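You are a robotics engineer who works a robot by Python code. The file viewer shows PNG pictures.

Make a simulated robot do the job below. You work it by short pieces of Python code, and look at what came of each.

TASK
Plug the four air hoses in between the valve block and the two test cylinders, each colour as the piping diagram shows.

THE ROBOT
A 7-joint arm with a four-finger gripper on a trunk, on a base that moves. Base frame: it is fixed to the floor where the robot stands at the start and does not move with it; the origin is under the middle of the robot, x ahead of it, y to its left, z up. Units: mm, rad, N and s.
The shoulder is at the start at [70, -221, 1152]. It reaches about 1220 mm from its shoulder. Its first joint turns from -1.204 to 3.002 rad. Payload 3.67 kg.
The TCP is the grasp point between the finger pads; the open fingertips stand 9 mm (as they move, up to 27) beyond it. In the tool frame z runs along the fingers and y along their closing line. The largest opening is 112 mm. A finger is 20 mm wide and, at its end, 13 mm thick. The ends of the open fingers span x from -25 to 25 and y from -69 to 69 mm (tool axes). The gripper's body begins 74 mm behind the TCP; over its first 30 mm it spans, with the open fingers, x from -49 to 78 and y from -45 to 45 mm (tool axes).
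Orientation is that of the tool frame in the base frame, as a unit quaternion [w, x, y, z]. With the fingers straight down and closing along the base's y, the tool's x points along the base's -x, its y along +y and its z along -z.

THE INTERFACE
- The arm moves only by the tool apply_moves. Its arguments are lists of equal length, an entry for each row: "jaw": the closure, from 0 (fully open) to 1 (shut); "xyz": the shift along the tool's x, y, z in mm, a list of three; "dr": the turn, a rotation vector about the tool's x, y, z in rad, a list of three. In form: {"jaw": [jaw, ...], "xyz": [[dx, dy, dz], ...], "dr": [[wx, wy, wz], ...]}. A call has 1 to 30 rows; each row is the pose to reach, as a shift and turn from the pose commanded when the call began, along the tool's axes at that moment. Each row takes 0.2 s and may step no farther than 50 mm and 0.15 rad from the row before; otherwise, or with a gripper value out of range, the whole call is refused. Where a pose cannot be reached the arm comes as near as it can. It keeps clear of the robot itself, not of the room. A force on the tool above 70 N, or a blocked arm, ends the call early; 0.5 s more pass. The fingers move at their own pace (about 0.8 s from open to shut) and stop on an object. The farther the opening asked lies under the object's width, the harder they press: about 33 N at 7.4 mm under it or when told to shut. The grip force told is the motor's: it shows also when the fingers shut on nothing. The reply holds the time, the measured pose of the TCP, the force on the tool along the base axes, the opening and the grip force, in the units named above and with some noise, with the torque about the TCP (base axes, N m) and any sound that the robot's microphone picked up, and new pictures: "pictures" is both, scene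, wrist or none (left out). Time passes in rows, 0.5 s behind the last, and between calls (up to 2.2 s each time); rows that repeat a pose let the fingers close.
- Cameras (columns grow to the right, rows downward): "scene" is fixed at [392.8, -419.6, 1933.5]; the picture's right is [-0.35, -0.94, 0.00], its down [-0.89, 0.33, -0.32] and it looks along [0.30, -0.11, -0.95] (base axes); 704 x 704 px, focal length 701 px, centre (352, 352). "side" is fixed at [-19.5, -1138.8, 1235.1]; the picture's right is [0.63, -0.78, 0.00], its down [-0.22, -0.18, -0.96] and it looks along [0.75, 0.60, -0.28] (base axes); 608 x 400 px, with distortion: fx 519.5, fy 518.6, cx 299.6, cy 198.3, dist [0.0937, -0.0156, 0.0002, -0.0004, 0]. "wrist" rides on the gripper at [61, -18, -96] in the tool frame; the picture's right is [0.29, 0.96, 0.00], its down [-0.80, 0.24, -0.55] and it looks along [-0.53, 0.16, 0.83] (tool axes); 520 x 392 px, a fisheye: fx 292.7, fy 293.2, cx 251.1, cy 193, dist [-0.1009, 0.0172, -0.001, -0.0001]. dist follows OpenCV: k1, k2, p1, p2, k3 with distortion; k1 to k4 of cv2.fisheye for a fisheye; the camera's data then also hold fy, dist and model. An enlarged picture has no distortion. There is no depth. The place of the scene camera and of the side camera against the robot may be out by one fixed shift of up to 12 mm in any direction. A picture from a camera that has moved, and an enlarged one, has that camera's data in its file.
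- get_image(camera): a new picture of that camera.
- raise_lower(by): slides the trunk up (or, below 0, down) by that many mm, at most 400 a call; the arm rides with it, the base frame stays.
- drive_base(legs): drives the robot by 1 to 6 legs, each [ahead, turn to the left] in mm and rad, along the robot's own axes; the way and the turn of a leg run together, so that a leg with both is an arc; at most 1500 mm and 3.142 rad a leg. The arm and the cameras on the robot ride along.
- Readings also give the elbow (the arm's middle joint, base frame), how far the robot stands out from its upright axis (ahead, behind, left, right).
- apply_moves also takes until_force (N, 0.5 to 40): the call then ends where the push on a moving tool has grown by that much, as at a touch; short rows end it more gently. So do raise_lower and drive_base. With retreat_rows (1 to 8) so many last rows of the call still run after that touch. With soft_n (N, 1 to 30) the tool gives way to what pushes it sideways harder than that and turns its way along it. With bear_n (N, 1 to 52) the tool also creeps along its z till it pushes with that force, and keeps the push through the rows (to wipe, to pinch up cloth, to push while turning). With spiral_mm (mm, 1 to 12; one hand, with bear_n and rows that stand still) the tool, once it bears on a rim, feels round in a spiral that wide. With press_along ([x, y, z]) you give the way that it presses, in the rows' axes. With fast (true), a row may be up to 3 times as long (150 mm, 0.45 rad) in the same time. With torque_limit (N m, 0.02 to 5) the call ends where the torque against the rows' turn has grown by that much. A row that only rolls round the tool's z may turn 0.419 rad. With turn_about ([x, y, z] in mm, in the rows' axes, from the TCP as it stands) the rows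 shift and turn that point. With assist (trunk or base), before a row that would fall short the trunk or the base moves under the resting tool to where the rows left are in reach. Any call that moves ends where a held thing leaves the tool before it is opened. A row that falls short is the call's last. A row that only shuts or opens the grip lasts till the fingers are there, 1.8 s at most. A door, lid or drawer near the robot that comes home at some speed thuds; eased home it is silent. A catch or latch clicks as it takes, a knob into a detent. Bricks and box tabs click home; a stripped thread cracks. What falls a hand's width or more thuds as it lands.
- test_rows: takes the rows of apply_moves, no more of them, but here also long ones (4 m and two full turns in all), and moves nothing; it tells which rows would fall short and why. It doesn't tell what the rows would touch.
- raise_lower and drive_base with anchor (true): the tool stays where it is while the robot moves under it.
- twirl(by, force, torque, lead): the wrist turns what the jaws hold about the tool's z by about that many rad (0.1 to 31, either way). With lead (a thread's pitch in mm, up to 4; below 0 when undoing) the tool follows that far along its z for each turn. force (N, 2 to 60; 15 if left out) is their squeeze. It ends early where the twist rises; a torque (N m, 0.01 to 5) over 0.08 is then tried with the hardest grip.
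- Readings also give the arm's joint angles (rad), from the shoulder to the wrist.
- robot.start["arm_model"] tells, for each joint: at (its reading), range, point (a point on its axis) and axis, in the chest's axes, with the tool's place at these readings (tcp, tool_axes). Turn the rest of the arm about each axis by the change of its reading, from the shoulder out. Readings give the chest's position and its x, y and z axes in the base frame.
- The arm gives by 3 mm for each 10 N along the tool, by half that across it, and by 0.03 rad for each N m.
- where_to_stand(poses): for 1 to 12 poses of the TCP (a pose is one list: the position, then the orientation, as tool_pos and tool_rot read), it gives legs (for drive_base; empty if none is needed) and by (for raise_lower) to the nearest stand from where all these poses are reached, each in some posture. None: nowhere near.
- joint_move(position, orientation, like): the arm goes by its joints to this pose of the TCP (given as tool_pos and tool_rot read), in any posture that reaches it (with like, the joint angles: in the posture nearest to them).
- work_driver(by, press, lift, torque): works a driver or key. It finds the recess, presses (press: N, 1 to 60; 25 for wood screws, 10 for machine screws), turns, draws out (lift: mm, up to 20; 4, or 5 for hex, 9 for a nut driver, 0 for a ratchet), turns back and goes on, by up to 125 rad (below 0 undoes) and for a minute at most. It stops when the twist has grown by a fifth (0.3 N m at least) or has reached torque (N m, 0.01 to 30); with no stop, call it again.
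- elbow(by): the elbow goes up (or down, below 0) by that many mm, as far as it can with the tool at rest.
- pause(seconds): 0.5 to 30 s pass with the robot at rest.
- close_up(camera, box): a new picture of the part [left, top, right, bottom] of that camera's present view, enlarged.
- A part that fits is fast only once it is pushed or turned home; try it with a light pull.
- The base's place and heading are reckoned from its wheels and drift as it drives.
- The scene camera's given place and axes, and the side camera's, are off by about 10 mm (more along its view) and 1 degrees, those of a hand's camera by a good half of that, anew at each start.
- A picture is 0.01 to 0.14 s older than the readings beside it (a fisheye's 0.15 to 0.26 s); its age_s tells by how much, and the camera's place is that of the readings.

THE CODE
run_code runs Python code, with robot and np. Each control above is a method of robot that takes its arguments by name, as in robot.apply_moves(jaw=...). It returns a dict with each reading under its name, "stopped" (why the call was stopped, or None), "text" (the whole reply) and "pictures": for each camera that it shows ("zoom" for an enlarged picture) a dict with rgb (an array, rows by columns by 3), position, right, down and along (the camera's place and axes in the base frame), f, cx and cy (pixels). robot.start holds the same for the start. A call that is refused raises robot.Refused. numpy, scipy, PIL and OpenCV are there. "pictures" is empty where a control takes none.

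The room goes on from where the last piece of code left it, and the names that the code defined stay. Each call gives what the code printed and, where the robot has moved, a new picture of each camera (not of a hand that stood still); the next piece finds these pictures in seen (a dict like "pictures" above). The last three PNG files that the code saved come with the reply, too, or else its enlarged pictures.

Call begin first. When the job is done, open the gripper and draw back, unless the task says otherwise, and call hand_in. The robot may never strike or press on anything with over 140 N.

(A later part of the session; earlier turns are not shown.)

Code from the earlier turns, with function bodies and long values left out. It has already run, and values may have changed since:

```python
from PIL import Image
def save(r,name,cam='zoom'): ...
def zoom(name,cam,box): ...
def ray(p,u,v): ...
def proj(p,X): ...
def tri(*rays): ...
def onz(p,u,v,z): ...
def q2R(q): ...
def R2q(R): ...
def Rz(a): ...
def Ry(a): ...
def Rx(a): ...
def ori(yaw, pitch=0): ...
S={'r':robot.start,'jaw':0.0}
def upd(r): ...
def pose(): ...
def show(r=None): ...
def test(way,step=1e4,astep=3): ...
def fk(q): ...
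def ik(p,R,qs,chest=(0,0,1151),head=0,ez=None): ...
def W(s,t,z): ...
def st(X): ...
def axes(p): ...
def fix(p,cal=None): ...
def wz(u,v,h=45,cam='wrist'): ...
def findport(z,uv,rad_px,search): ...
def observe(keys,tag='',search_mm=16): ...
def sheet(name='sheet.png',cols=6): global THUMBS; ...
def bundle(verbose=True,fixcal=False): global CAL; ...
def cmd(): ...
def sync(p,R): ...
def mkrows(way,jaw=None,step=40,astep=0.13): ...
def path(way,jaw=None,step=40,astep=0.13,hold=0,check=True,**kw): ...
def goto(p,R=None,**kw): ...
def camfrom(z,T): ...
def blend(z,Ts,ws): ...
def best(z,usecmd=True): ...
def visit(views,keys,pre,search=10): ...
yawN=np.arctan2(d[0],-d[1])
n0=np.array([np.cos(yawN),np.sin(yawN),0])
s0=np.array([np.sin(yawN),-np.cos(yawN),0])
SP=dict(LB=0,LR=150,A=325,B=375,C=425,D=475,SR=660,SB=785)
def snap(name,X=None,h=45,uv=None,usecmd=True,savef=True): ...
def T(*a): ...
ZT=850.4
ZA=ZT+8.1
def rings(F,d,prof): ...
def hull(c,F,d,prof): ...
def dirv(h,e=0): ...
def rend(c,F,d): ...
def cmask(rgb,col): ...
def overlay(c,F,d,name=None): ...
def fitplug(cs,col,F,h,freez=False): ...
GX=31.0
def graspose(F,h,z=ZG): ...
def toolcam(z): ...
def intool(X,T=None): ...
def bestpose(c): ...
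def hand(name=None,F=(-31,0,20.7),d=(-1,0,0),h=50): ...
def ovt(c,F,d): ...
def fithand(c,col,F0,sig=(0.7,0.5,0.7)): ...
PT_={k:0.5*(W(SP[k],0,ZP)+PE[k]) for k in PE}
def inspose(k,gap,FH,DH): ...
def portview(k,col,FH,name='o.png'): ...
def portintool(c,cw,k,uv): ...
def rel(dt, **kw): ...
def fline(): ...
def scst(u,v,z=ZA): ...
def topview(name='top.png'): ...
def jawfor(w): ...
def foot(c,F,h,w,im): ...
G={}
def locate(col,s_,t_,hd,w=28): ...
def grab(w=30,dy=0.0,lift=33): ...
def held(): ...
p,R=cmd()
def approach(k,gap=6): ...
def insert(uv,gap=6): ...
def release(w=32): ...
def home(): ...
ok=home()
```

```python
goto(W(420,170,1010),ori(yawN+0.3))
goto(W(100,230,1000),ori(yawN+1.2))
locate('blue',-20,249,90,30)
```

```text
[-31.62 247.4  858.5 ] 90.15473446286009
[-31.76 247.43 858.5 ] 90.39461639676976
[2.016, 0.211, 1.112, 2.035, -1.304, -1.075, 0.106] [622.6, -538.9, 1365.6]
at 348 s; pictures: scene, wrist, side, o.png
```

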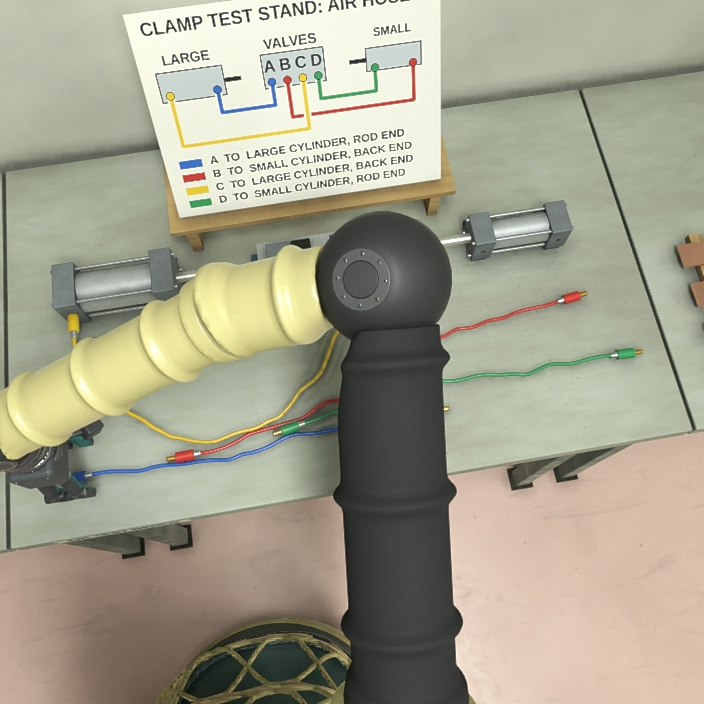

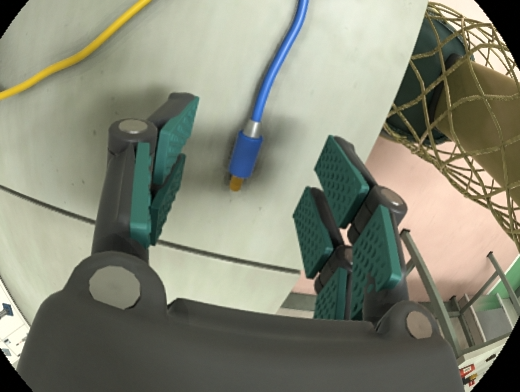

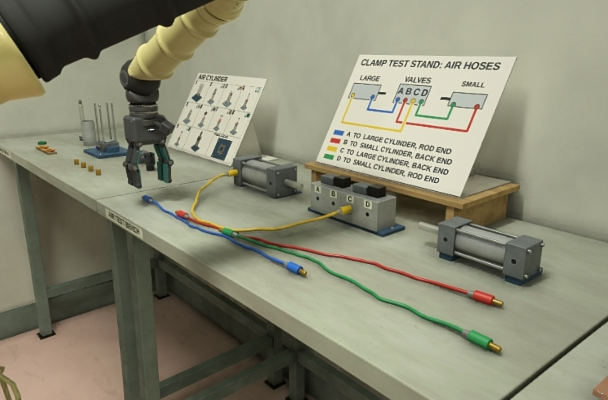

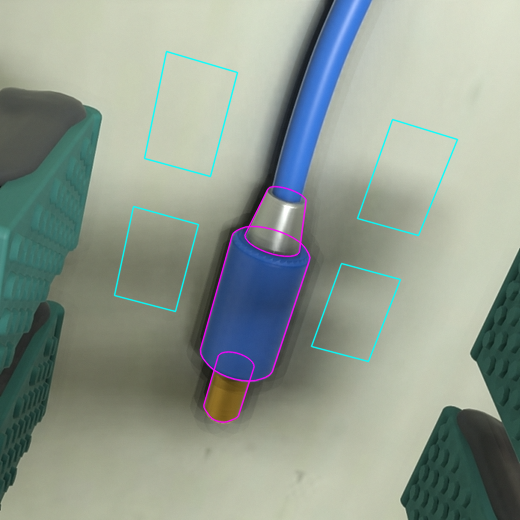

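```python
ZG=879.6
def graspose(F,h,z=None):
    p=F-GX*dirv(h); p[2]=ZG if z is None else z; return p,ori(h)
def clamp(ha=None):
    col=G['col']; p,R=cmd()
    ha=hand(); Ff,Df=fithand(ha,col,(-31.0,-0.2,20.5),sig=(2.5,3,2.5)); print('before closing',Ff,Df)
    goto(p,R,jaw=1.0,hold=4); upd(robot.pause(seconds=0.5)); show()
    if not 15.6<S['r']['gripper_width']<16.8:
        Image.fromarray(np.hstack([ha['rgb'],hand()['rgb']])).save('o.png'); raise Exception('odd width')
    goto(p+[0,0,4],R,step=2,hold=2); held()
    hc=hand(); G['z0']=0.5*(Ff[2]+20.5); G['FH'],G['DH']=fithand(hc,col,(-31.0,-0.2,G['z0'])); print('in hand',G['FH'],G['DH'],S['r']['gripper_width'])
    Image.fromarray(np.hstack([ovt(ha,Ff,Df),ovt(hc,G['FH'],G['DH'])])).save('o.png')
def grab(w=30,dy=0.0):
    col,F,h=G['col'],G['F'],G['h']
    p,R=graspose(F,h,900); p=p+R@[0,dy,0]
    goto(p,R,jaw=jawfor(w),step=10,hold=3)
    p[2]=ZG
    r=goto(p,R,step=4,until_force=5)
    if r['stopped']: show(); raise Exception('touched on the way down')
    upd(robot.pause(seconds=0.6)); show()
    clamp()
grab(30)
p,R=cmd()
goto(W(-8,275,890),ori(yawN+np.radians(93)),step=5); held()
goto(W(-25,300,950),ori(yawN+np.radians(96)),step=8); held()
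goto(W(-40,303,890),ori(yawN+np.radians(96)),step=8); held()
r=goto(W(-42,303,ZG+0.3),step=2,until_force=4); show()
goto(cmd()[0],jaw=jawfor(22),hold=2); goto(cmd()[0],jaw=jawfor(34),hold=2)
goto(cmd()[0]+[0,0,60],step=10)
goto(W(100,230,1000),ori(yawN+1.2)); sync(W(300,200,1010),ori(yawN+0.5))
goto(W(760,180,1030),ori(yawN-0.5)); topview()
```

```text
t 351.1 pos [693.4, -118.1, 879.7] yaw 1.389 z [0.002, 0.004, -1.0] F [0.3, 0.0, 0.1] T [0.02, 0.0, 0.03] w 30.3 ff 0.0 stop None
before closing [-30.31   0.88  21.47] [-1.   -0.01 -0.01]
t 353.2 pos [693.2, -118.3, 879.5] yaw 1.389 z [0.002, 0.004, -1.0] F [-0.3, 0.7, -0.8] T [0.04, 0.0, -0.03] w 16.0 ff 32.5 stop None
in hand [-30.33  -0.32  21.35] [-1.   -0.01 -0.01] 16.0
t 362.1 pos [645.9, -68.0, 879.7] yaw 1.487 z [-0.001, -0.001, -1.0] F [-0.3, 0.4, -0.5] T [0.02, -0.01, -0.01] w 16.0 ff 33.3 stop None
at 372 s; pictures: scene, wrist, side, o.png, top.png
```

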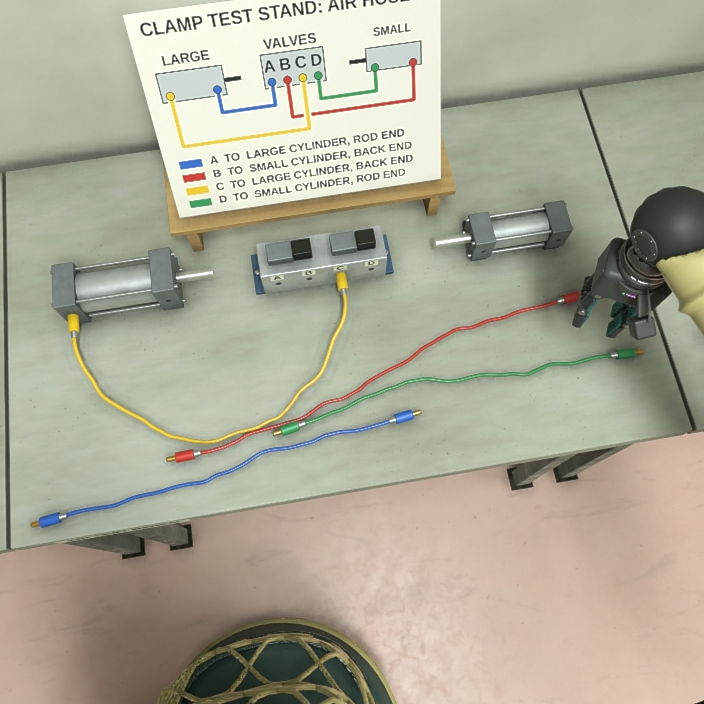

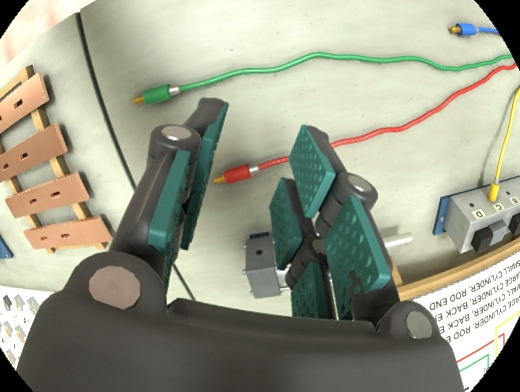

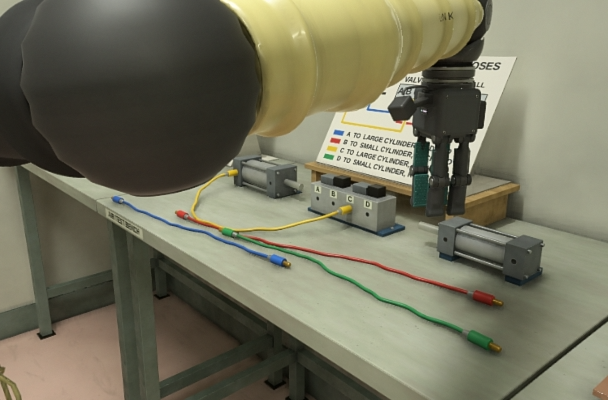

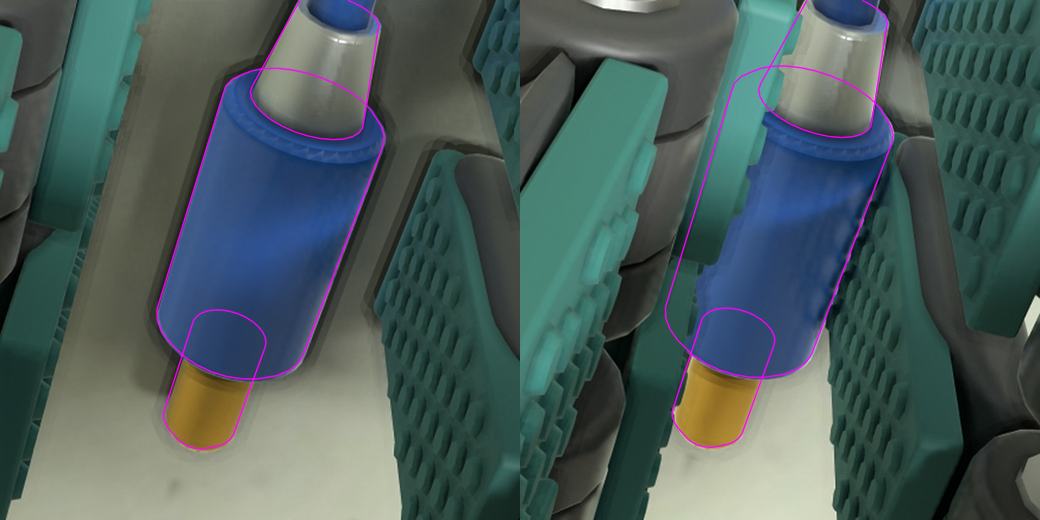

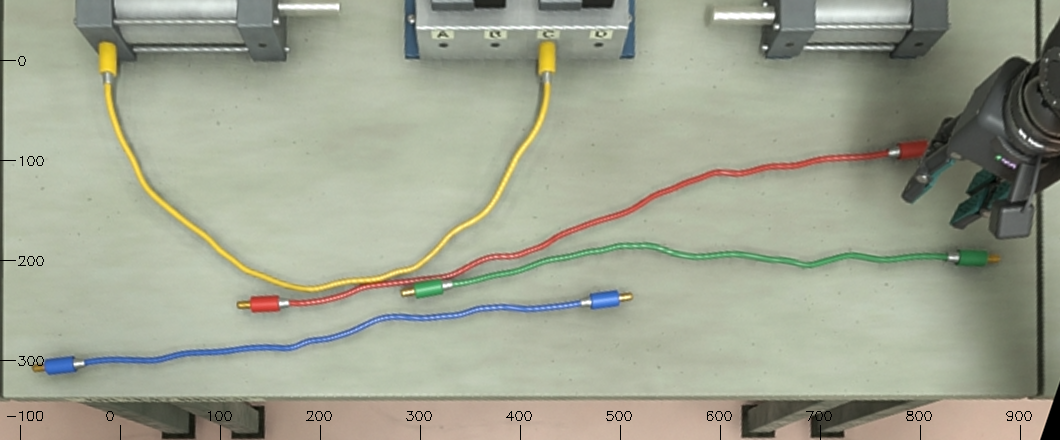

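```python
locate('red',793,89,-82,30)
grab(30)
p,R=cmd()
goto(np.r_[p[:2],905],R,step=5); held()
path([(W(780,80,915),ori(yawN-0.7)),(W(785,70,913),ori(yawN))],step=12,astep=0.08); show(); held()
approach('SB')
```

```text
[803.31  89.37 858.5 ] -83.28149350732423
[804.75  89.34 858.5 ] -82.99774043433737
[2.403, 1.248, 0.496, 1.632, -1.342, -1.293, 1.695] [230.1, -891.8, 1270.9]
t 383.4 pos [698.0, -907.6, 879.5] yaw -1.643 z [0.001, 0.001, -1.0] F [0.0, -0.5, -0.2] T [0.01, 0.0, 0.01] w 29.4 ff 0.1 stop None
before closing [-30.59  -0.6   20.6 ] [-1.    0.   -0.02]
t 385.3 pos [697.7, -907.9, 879.1] yaw -1.643 z [0.003, 0.003, -1.0] F [-1.1, 0.2, -0.2] T [-0.04, 0.01, -0.03] w 16.0 ff 32.8 stop None
in hand [-30.49  -0.29  20.43] [-1.    0.   -0.02] 16.0
t 392.0 pos [717.3, -923.6, 913.6] yaw -0.192 z [0.0, 0.0, -1.0] F [0.2, 0.4, 0.1] T [0.0, -0.02, -0.03] w 16.0 ff 33.2 stop None
in hand [-30.63  -0.5   20.58] [-1.   -0.01 -0.02]
t 394.5 pos [737.1, -925.3, 910.7] yaw -0.192 z [0.0, 0.0, -1.0] F [0.5, -0.1, -1.2] T [0.05, 0.0, -0.01] w 16.0 ff 32.9 stop None
pred centre [209.59 335.6 ]
at 395 s; pictures: scene, wrist, side, o.png
```

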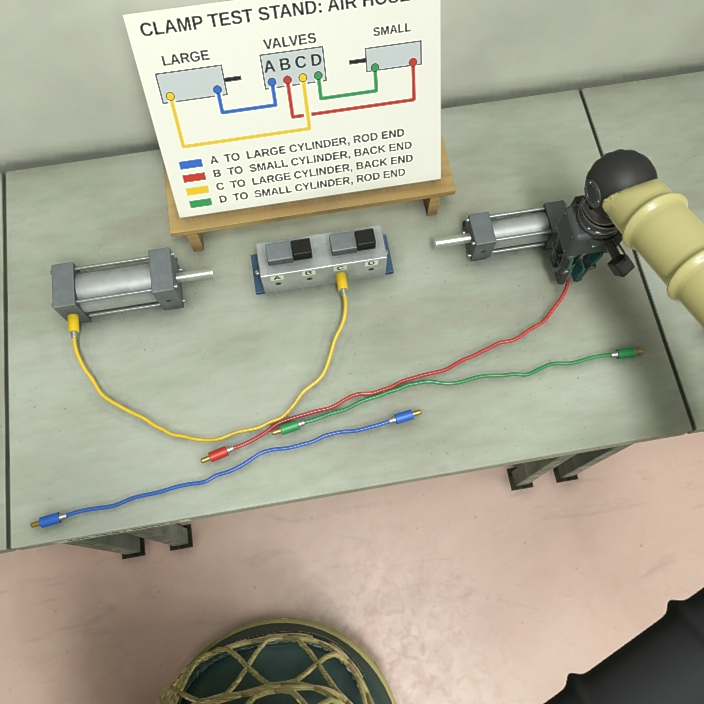

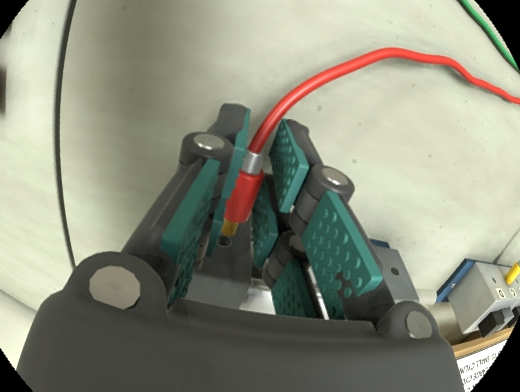

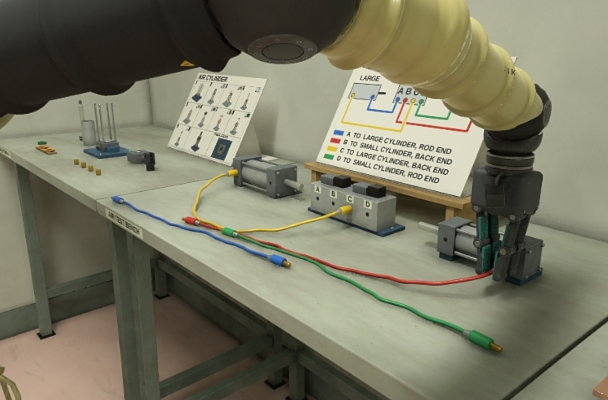

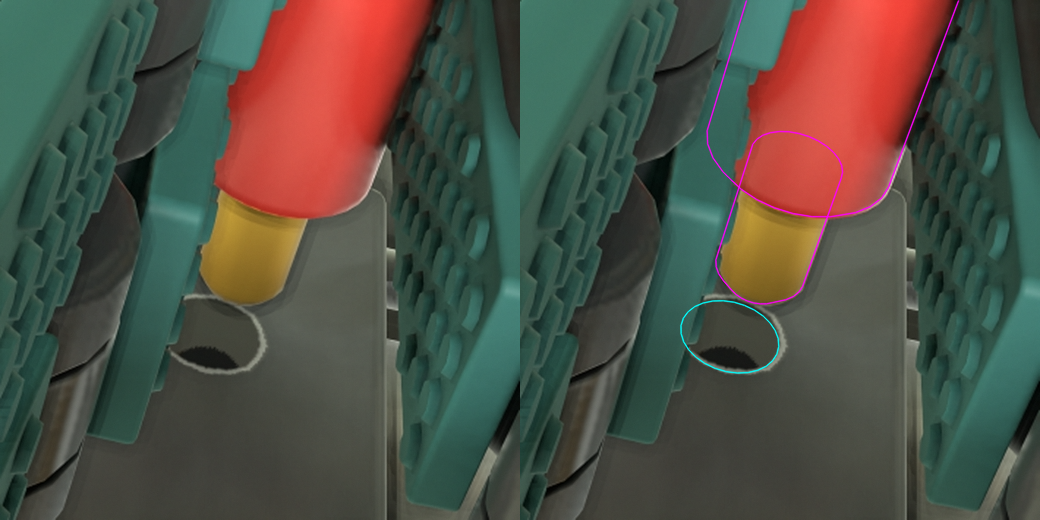

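```python
def insert(uv,gap=6):
    k,FH,DH,c,cw=G['k'],G['FH'],G['DH'],G['c'],G['cw']
    X,e=portintool(c,cw,k,uv); tip=FH+14*DH; tip[1]=0.3*tip[1]; print('seen',X,'pred',e,'tip',tip)
    p,R=cmd(); dl=X-tip; dl[0]=0; dl[2]=0.5*(dl[2]+e[2]-tip[2]); print('corr',dl)
    p=p+R@dl
    goto(p+2*n0,R,step=2,hold=1)
    goto(p+(gap-0.5)*n0,R,step=1,hold=1,check=False); fline()
    return home()
ok=insert((211,334.5))
if ok:
    release(); goto(W(760,180,1030),ori(yawN-0.5)); topview()
```

```text
seen [-50.75  -1.34  19.88] pred [-50.75  -1.45  19.7 ] tip [-44.63  -0.18  20.34]
corr [ 0.   -1.16 -0.55]
st [786.62  44.77 911.5 ] cmd t 45.3 F(push,s,z) -0.4 0.2 0.5 w 16.0 
st [785.68  43.01 911.4 ] cmd t 44.1 F(push,s,z) 0.1 -0.4 -0.2 w 16.0 
st [785.05  42.42 910.8 ] cmd t 42.9 F(push,s,z) 1.4 -1.9 -0.7 w 16.0 
st [785.11  42.21 910.8 ] cmd t 41.7 F(push,s,z) 3.5 -3.1 -0.5 w 16.0 
st [785.16  40.36 911.3 ] cmd t 40.5 F(push,s,z) 2.9 -4.0 -1.1 w 16.0 
st [785.08  40.48 911.5 ] cmd t 39.3 F(push,s,z) 3.9 -4.1 -0.8 w 16.0 
st [784.16  37.3  910.5 ] cmd t 38.1 F(push,s,z) 2.9 -3.7 -1.9 w 16.0 
st [784.75  37.18 911.3 ] cmd t 36.9 F(push,s,z) 3.1 -3.2 -1.8 w 16.0 
st [784.44  36.63 911.5 ] cmd t 35.7 F(push,s,z) 5.6 -4.0 -1.2 w 16.0 
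st [784.34  36.65 911.5 ] cmd t 34.5 F(push,s,z) 6.2 -3.8 -1.3 w 16.0 
st [783.85  34.1  911.4 ] cmd t 33.3 F(push,s,z) 8.5 -4.5 -0.7 w 16.0 
st [783.66  33.63 911.5 ] cmd t 32.1 F(push,s,z) 10.7 -3.3 -0.6 w 16.0 
st [784.89  34.2  910.2 ] cmd t 30.9 F(push,s,z) 12.5 -3.6 1.1 w 16.0 
st [784.59  32.12 911.8 ] cmd t 29.7 F(push,s,z) 10.2 -4.7 1.4 w 16.0 
>> heard: snap
st [783.77  31.06 911.5 ] cmd t 28.5 F(push,s,z) 10.2 -3.1 1.3 w 16.0 snap
st [783.88  30.02 910.2 ] cmd t 27.3 F(push,s,z) 11.7 -3.8 1.6 w 16.0 
st [783.98  30.   910.3 ] cmd t 26.1 F(push,s,z) 13.7 -4.7 -0.3 w 16.0 
st [783.86  29.92 910.3 ] cmd t 24.9 F(push,s,z) 17.3 -3.3 0.8 w 16.0 
snap: snap depth 14.7
st [783.9   30.12 910.1 ] cmd t 30.6 F(push,s,z) 1.8 -2.7 -1.5 w 16.0 
st [783.9   30.12 910.  ] cmd t 31.5 F(push,s,z) -1.4 -4.8 -2.0 w 16.0 
st [783.92  30.22 909.9 ] cmd t 32.4 F(push,s,z) -4.0 -4.4 -2.7 w 16.0 
st [783.94  30.31 909.8 ] cmd t 33.3 F(push,s,z) -6.8 -3.4 -2.4 w 16.0 
moved under pull 0.4
st [783.92  30.22 910.  ] cmd t 30.6 F(push,s,z) 1.5 -3.9 -1.1 w 16.0 
st [784.79  28.93 912.  ] cmd t 30.6 F(push,s,z) 0.5 -0.7 -0.1 w 32.4
at 419 s; pictures: scene, wrist, side, o1.png, top.png
```

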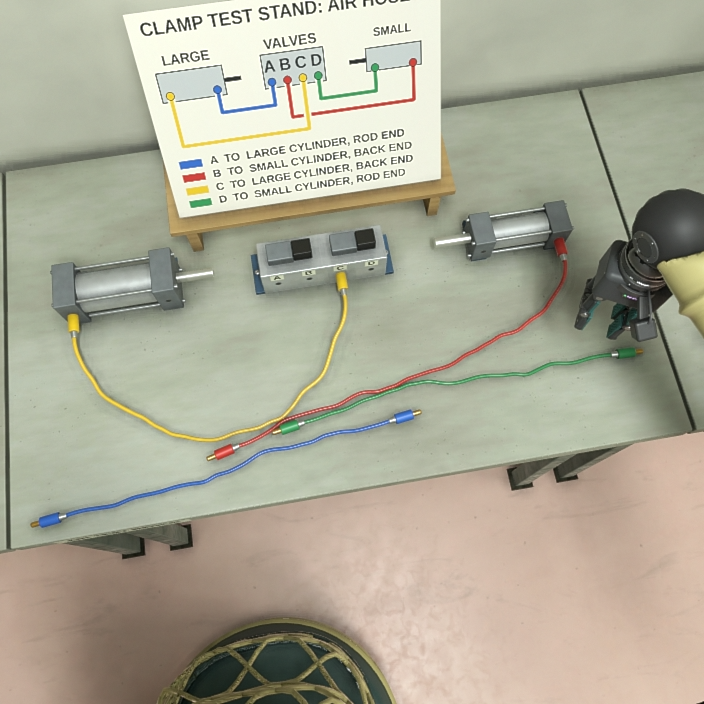

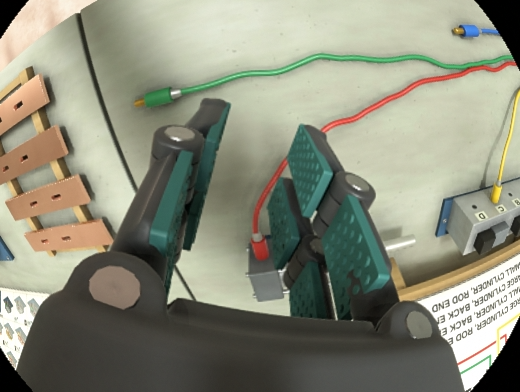

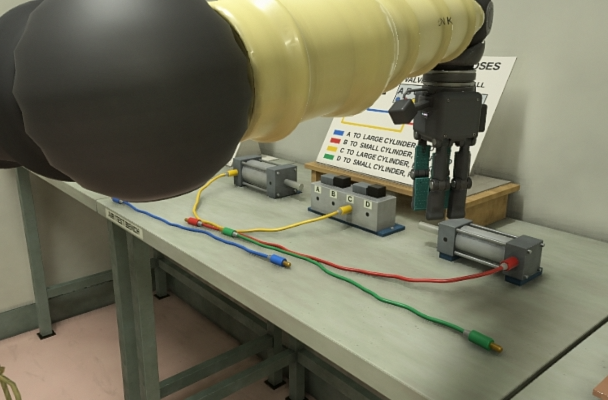

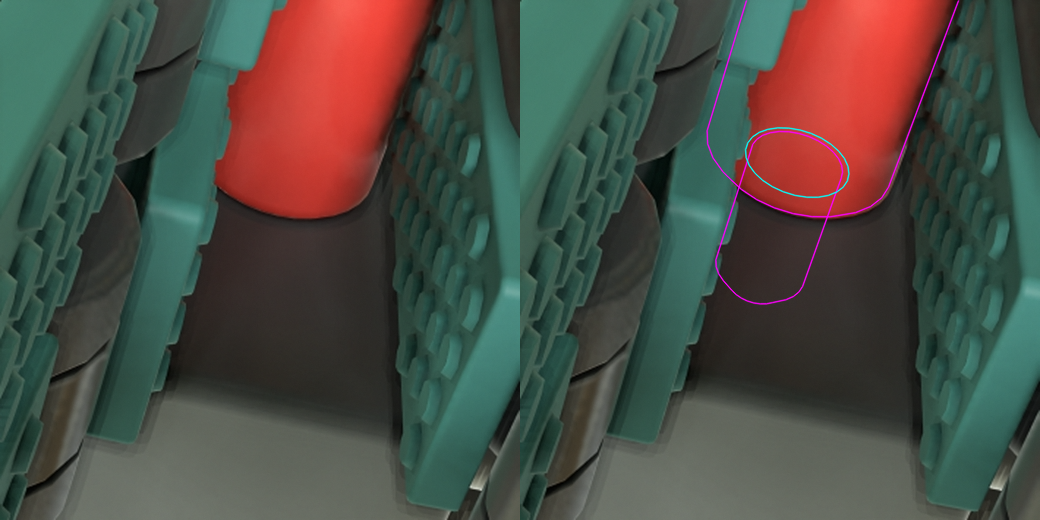

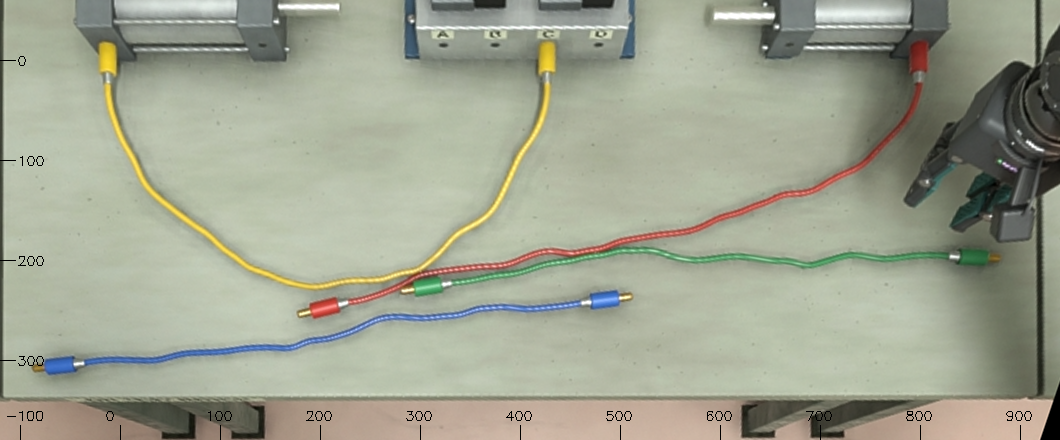

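```python
goto(W(420,170,1010),ori(yawN+0.5))
locate('red',205,247,103,22)
```

```text
[191.93 249.78 858.5 ] 103.691937525997
[191.78 249.68 858.5 ] 103.77537578017903
[2.119, 0.648, 0.935, 2.276, -1.4, -1.086, -0.339] [495.0, -736.2, 1365.1]
at 428 s; pictures: scene, wrist, side, o.png
```

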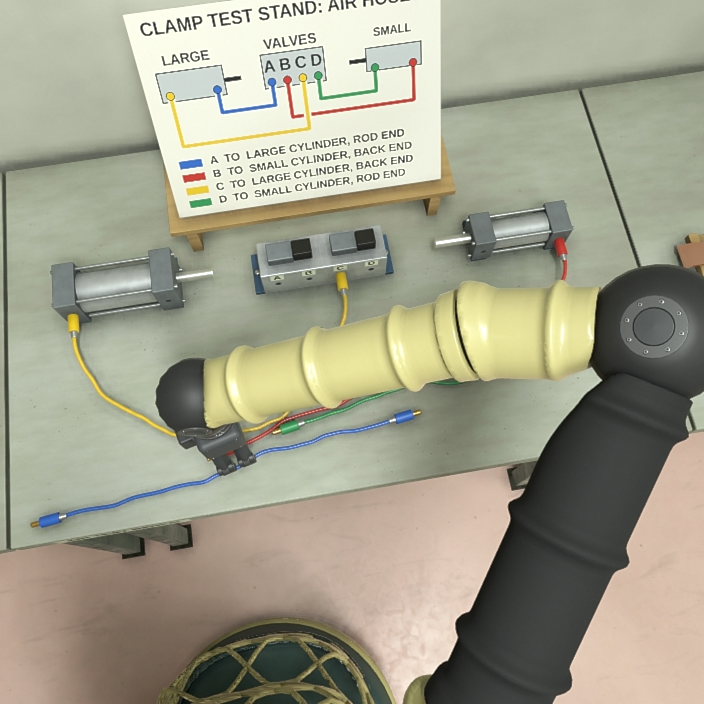

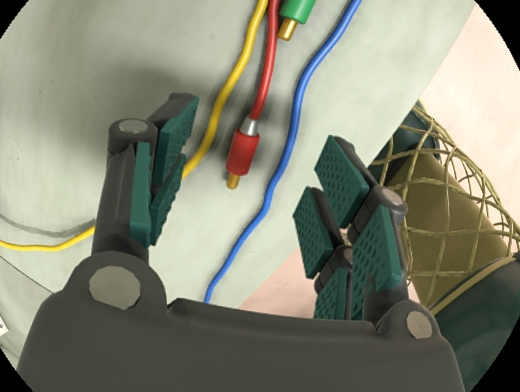

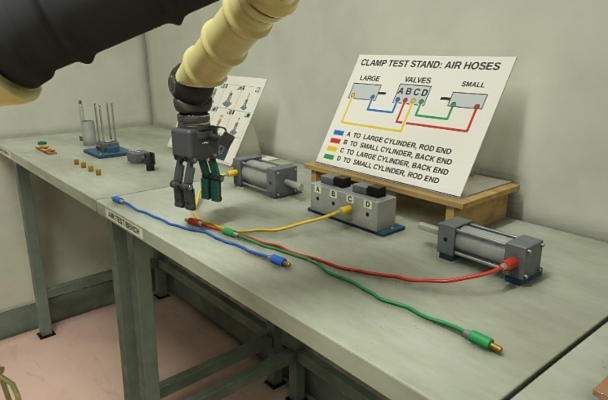

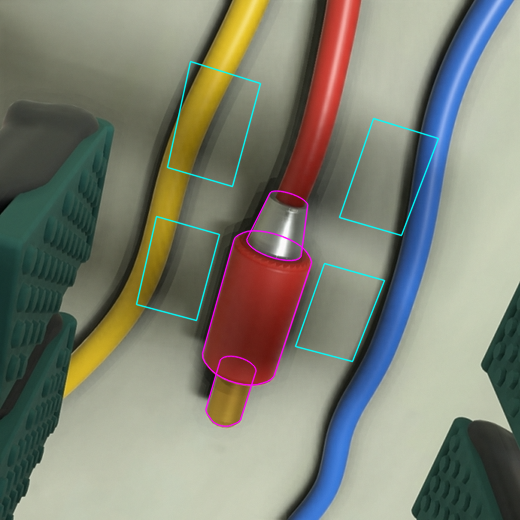

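```python
F,h=G['F'],G['h']; pg,R=graspose(F,h)
goto(W(143,257,905),ori(yawN+np.radians(101)),jaw=jawfor(12),step=12,hold=3)
r=goto(W(143,257,879.2),step=4,until_force=4); show()
if not r['stopped']:
    ps=pg+80*dirv(h); ps[2]=879.2
    goto(ps,R,jaw=jawfor(28),step=3,hold=3); show()
    w1=robot.close_up(camera='wrist',box=[120,60,380,320])['pictures']['zoom']['rgb']
    pg2=pg.copy();pg2[2]=879.2
    r=goto(pg2,R,step=4,until_force=4); upd(robot.pause(seconds=0.6)); show()
    w2=robot.close_up(camera='wrist',box=[120,60,380,320])['pictures']['zoom']['rgb']
    Image.fromarray(np.hstack([w1,w2])).save('o.png')
    print(fithand(hand(),'red',(-31.0,-0.2,20.5),sig=(2.5,3,2.5)))
```

```text
t 431.7 pos [656.3, -257.8, 879.8] yaw 1.571 z [0.0, -0.003, -1.0] F [0.6, -0.5, -0.3] T [-0.01, -0.05, -0.01] w 12.0 ff 0.1 stop None
t 432.7 pos [650.7, -257.0, 879.5] yaw 1.619 z [-0.003, -0.0, -1.0] F [0.0, -0.4, 1.0] T [0.01, 0.02, -0.01] w 27.8 ff 0.0 stop None
t 437.8 pos [654.3, -337.5, 879.4] yaw 1.619 z [-0.003, -0.0, -1.0] F [-0.9, 1.0, 0.3] T [0.01, -0.01, -0.03] w 27.8 ff 0.1 stop None
(array([-30.08,  -0.34,  20.1 ]), array([-1.  , -0.02, -0.01]))
at 438 s; pictures: scene, wrist, side, o.png
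```

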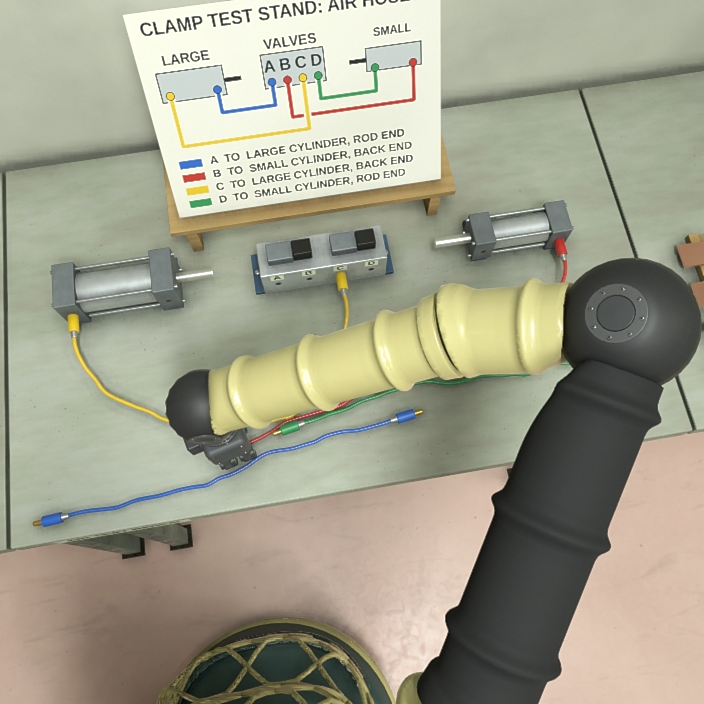

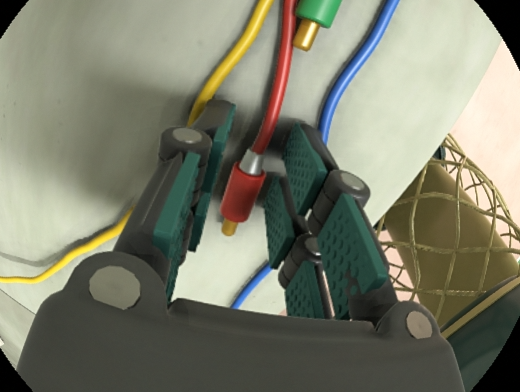

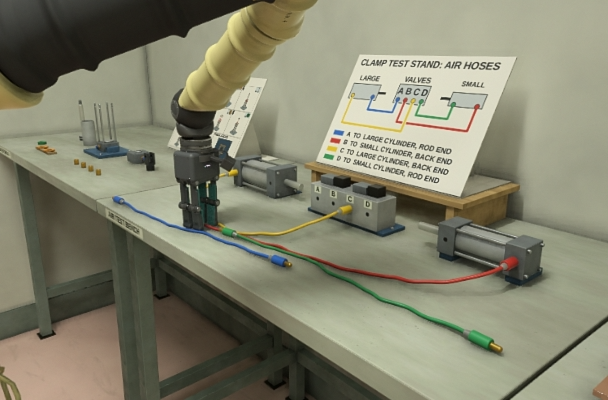

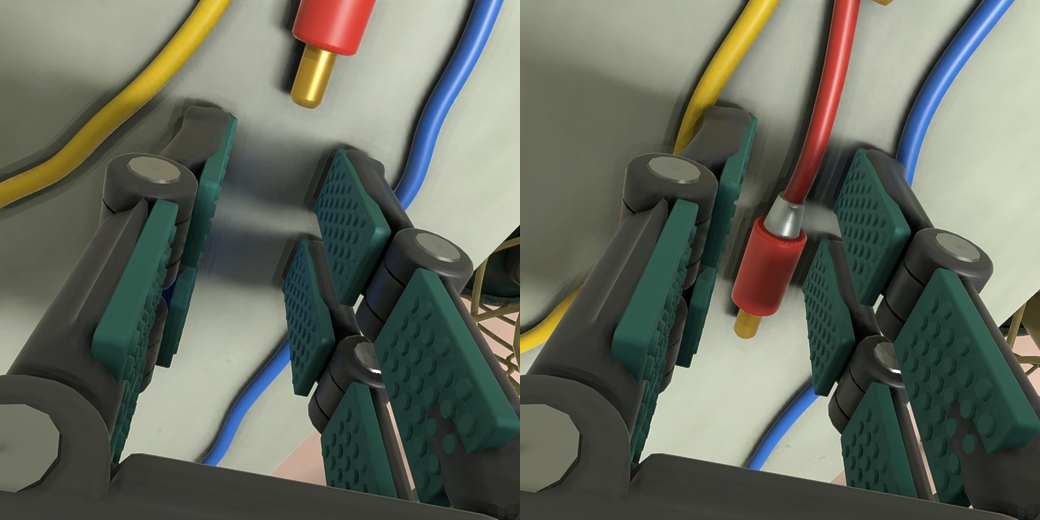

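```python
p,R=cmd(); goto(p+R@[0.7,0,-0.3],R)
clamp()
p,R=cmd()
goto(np.r_[p[:2],905],R,step=5); held()
goto(p+[0,0,80]+15*s0,R,step=8); held()
path([(W(300,180,975),ori(yawN+1.2)),(W(360,120,965),ori(yawN+0.5)),(W(375,90,940),ori(yawN))],step=12,astep=0.09); show(); held()
goto(W(375,68,915),ori(yawN),step=8); held()
approach('B')
```

```text
before closing [-30.3   -0.23  20.42] [-1.   -0.02 -0.01]
t 440.2 pos [654.4, -338.0, 879.2] yaw 1.619 z [-0.003, -0.0, -1.0] F [0.2, -0.2, 1.0] T [-0.01, 0.02, 0.0] w 16.0 ff 33.1 stop None
in hand [-30.99  -0.51  20.35] [-1.   -0.01 -0.01] 16.0
t 449.4 pos [777.4, -517.1, 941.1] yaw -0.184 z [0.002, -0.0, -1.0] F [-0.2, -0.7, -0.9] T [0.0, 0.03, 0.0] w 16.0 ff 32.8 stop None
in hand [-30.89  -0.36  20.25] [-1.   -0.   -0.01]
t 453.7 pos [813.4, -524.0, 910.5] yaw -0.192 z [0.004, 0.002, -1.0] F [0.7, 0.4, 0.1] T [0.04, -0.01, 0.04] w 16.0 ff 33.3 stop None
pred centre [221.08 343.03]
at 454 s; pictures: scene, wrist, side, o.png
```

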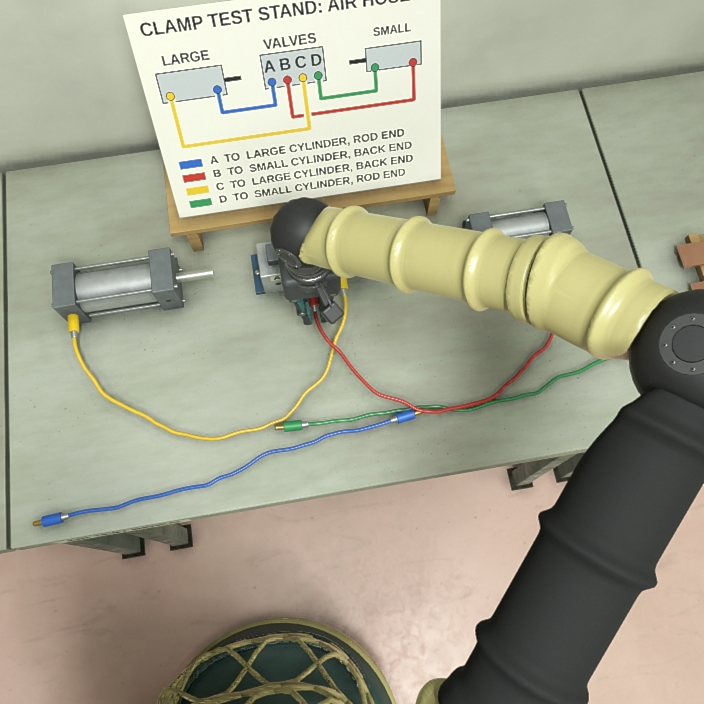

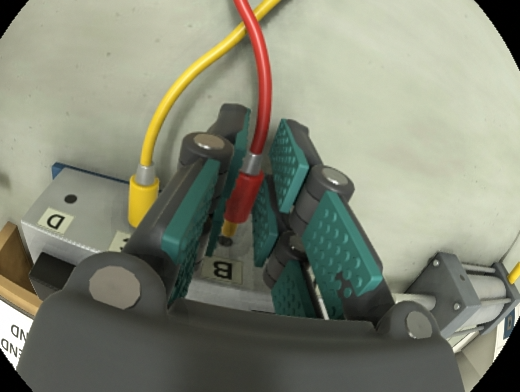

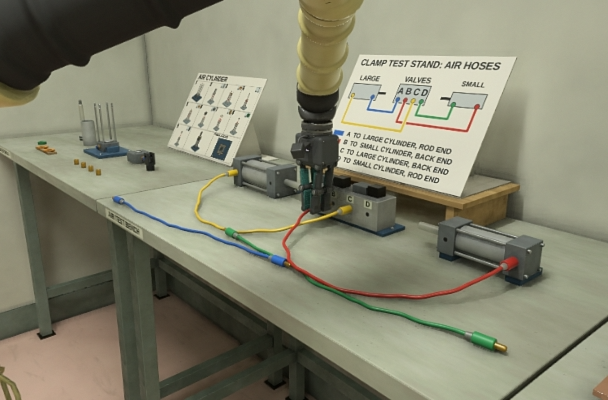

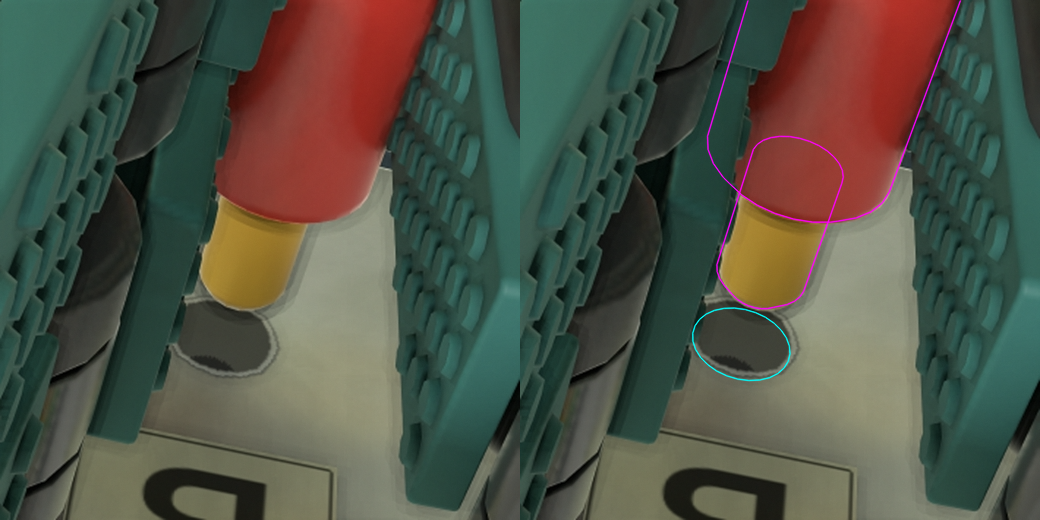

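```python
def insert(uv,gap=6):
    k,FH,DH,c,cw=G['k'],G['FH'],G['DH'],G['c'],G['cw']
    X,e=portintool(c,cw,k,uv); tip=FH+14*DH; tip[1]=0.3*tip[1]; print('seen',X,'pred',e,'tip',tip)
    p,R=cmd(); dl=X-tip; dl[0]=0; dl[2]=0.5*(dl[2]+e[2]-tip[2]); dl*=0.4; print('corr',dl)
    p=p+R@dl
    goto(p+2*n0,R,step=2,hold=1)
    goto(p+(gap-0.5)*n0,R,step=1,hold=1,check=False); fline()
    return home()
ok=insert((223,337))
if ok:
    release(30); goto(W(760,180,1030),ori(yawN-0.5)); topview()
```

```text
seen [-51.44  -0.12  20.64] pred [-51.44  -0.23  19.82] tip [-44.89  -0.12  20.07]
corr [0.   0.   0.07]
st [374.49  45.53 911.1 ] cmd t 45.3 F(push,s,z) 0.3 0.4 0.4 w 16.0 
st [373.74  43.23 911.  ] cmd t 44.1 F(push,s,z) 0.2 0.1 -0.7 w 16.0 
st [374.35  43.21 912.3 ] cmd t 42.9 F(push,s,z) 0.3 -0.3 -0.9 w 16.0 
st [373.75  42.21 910.9 ] cmd t 41.7 F(push,s,z) 1.3 0.2 0.6 w 16.0 
st [375.78  40.6  911.3 ] cmd t 40.5 F(push,s,z) 2.5 1.0 -0.9 w 16.0 
st [374.36  39.55 911.7 ] cmd t 39.3 F(push,s,z) 4.2 1.1 0.6 w 16.0 
st [373.97  38.09 910.5 ] cmd t 38.1 F(push,s,z) 3.4 1.5 0.9 w 16.0 
st [373.92  37.8  910.5 ] cmd t 36.9 F(push,s,z) 3.3 1.3 0.9 w 16.0 
st [374.51  36.66 911.  ] cmd t 35.7 F(push,s,z) 4.2 1.6 1.4 w 16.0 
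st [374.53  36.25 911.1 ] cmd t 34.5 F(push,s,z) 5.1 1.8 0.9 w 16.0 
st [375.2   36.02 911.5 ] cmd t 33.3 F(push,s,z) 8.1 1.0 1.1 w 16.0 
st [374.93  35.67 910.8 ] cmd t 32.1 F(push,s,z) 10.8 2.4 1.7 w 16.0 
st [374.93  35.16 910.9 ] cmd t 30.9 F(push,s,z) 12.6 3.0 1.5 w 16.0 
st [374.03  34.72 911.7 ] cmd t 29.7 F(push,s,z) 13.0 2.9 1.3 w 16.0 
>> heard: snap
st [374.27  31.72 910.6 ] cmd t 28.5 F(push,s,z) 9.9 1.9 2.0 w 16.0 snap
st [374.39  30.78 911.3 ] cmd t 27.3 F(push,s,z) 9.6 1.9 2.4 w 16.0 
st [374.37  30.68 911.3 ] cmd t 26.1 F(push,s,z) 12.5 2.0 2.7 w 16.0 
st [374.57  30.64 911.4 ] cmd t 24.9 F(push,s,z) 15.6 0.3 2.5 w 16.0 
snap: snap depth 14.2
st [374.49  30.76 911.1 ] cmd t 30.1 F(push,s,z) 4.1 1.9 1.2 w 16.0 
st [374.51  30.86 911.  ] cmd t 31.0 F(push,s,z) 1.3 1.0 1.4 w 16.0 
st [374.51  30.86 910.9 ] cmd t 31.9 F(push,s,z) -2.0 0.1 1.0 w 16.0 
st [374.63  30.94 910.9 ] cmd t 32.8 F(push,s,z) -5.9 -0.4 -1.1 w 16.0 
moved under pull 0.3
st [374.41  30.88 911.  ] cmd t 30.1 F(push,s,z) 0.3 1.8 1.7 w 16.0 
st [374.64  29.41 911.5 ] cmd t 30.1 F(push,s,z) 0.3 0.1 0.5 w 30.6
at 479 s; pictures: scene, wrist, side, o1.png, top.png
```

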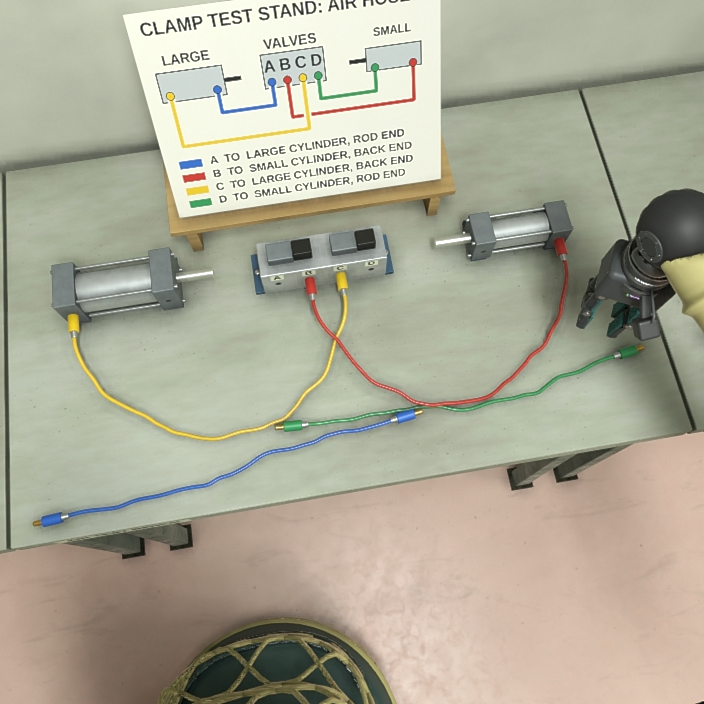

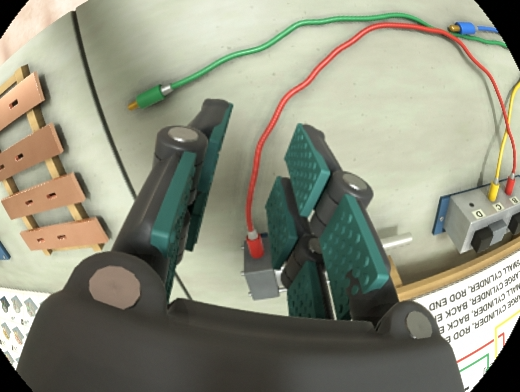

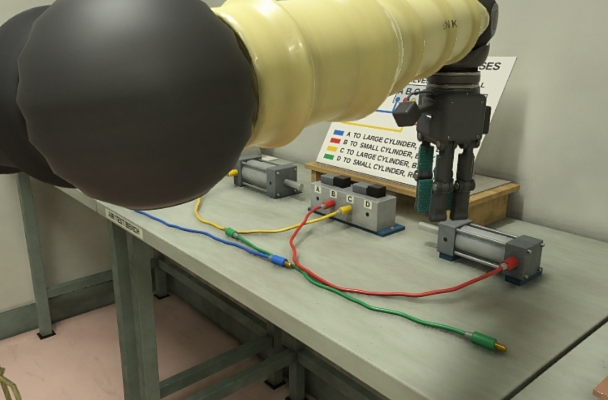

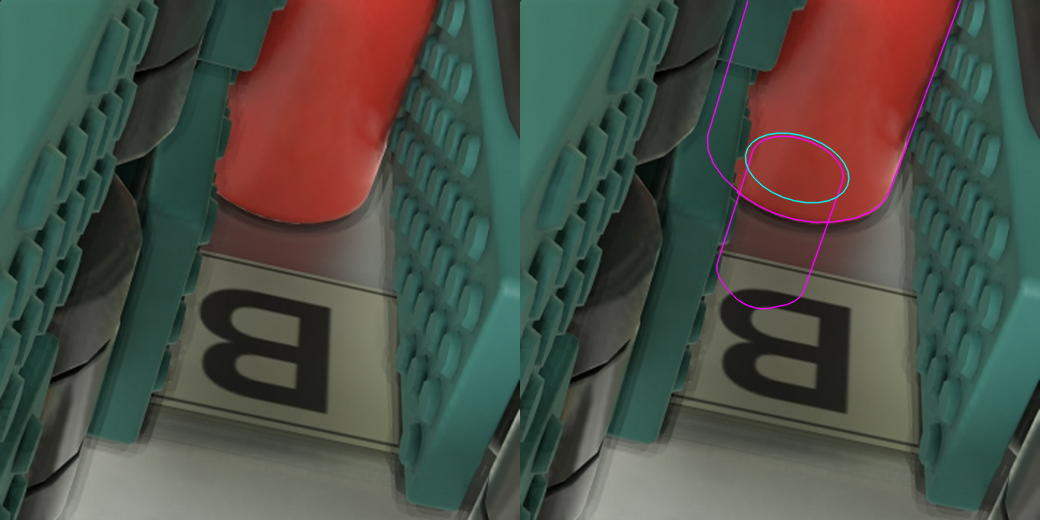

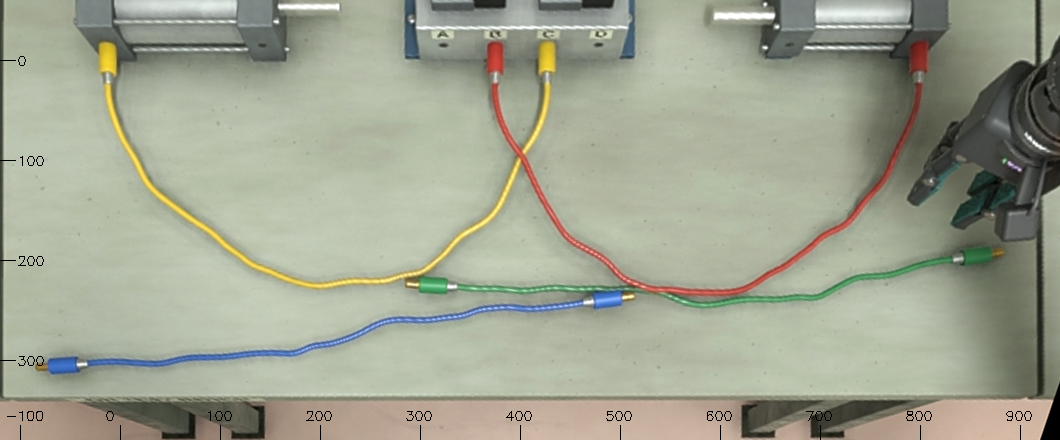

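```python
print(scst(678,255,860),scst(692,297,860))
goto(W(420,170,1010),ori(yawN+0.5))
R=ori(yawN+np.radians(98))
path([(W(250,244,980),R),(W(250,244,925),R)],jaw=0.45); upd(robot.pause(seconds=0.8))
c=snap('a',W(250,244,ZT+4),75,savef=False)
h=yawN+np.radians(98)
Image.fromarray(foot(c,W(250,244,ZA)+GX*dirv(h),h,3,c['rgb'].copy())).save('o.png')
```

```text
[985.38  46.51 860.  ] [984.11 123.09 860.  ]
at 485 s; pictures: scene, wrist, side, o.png
```

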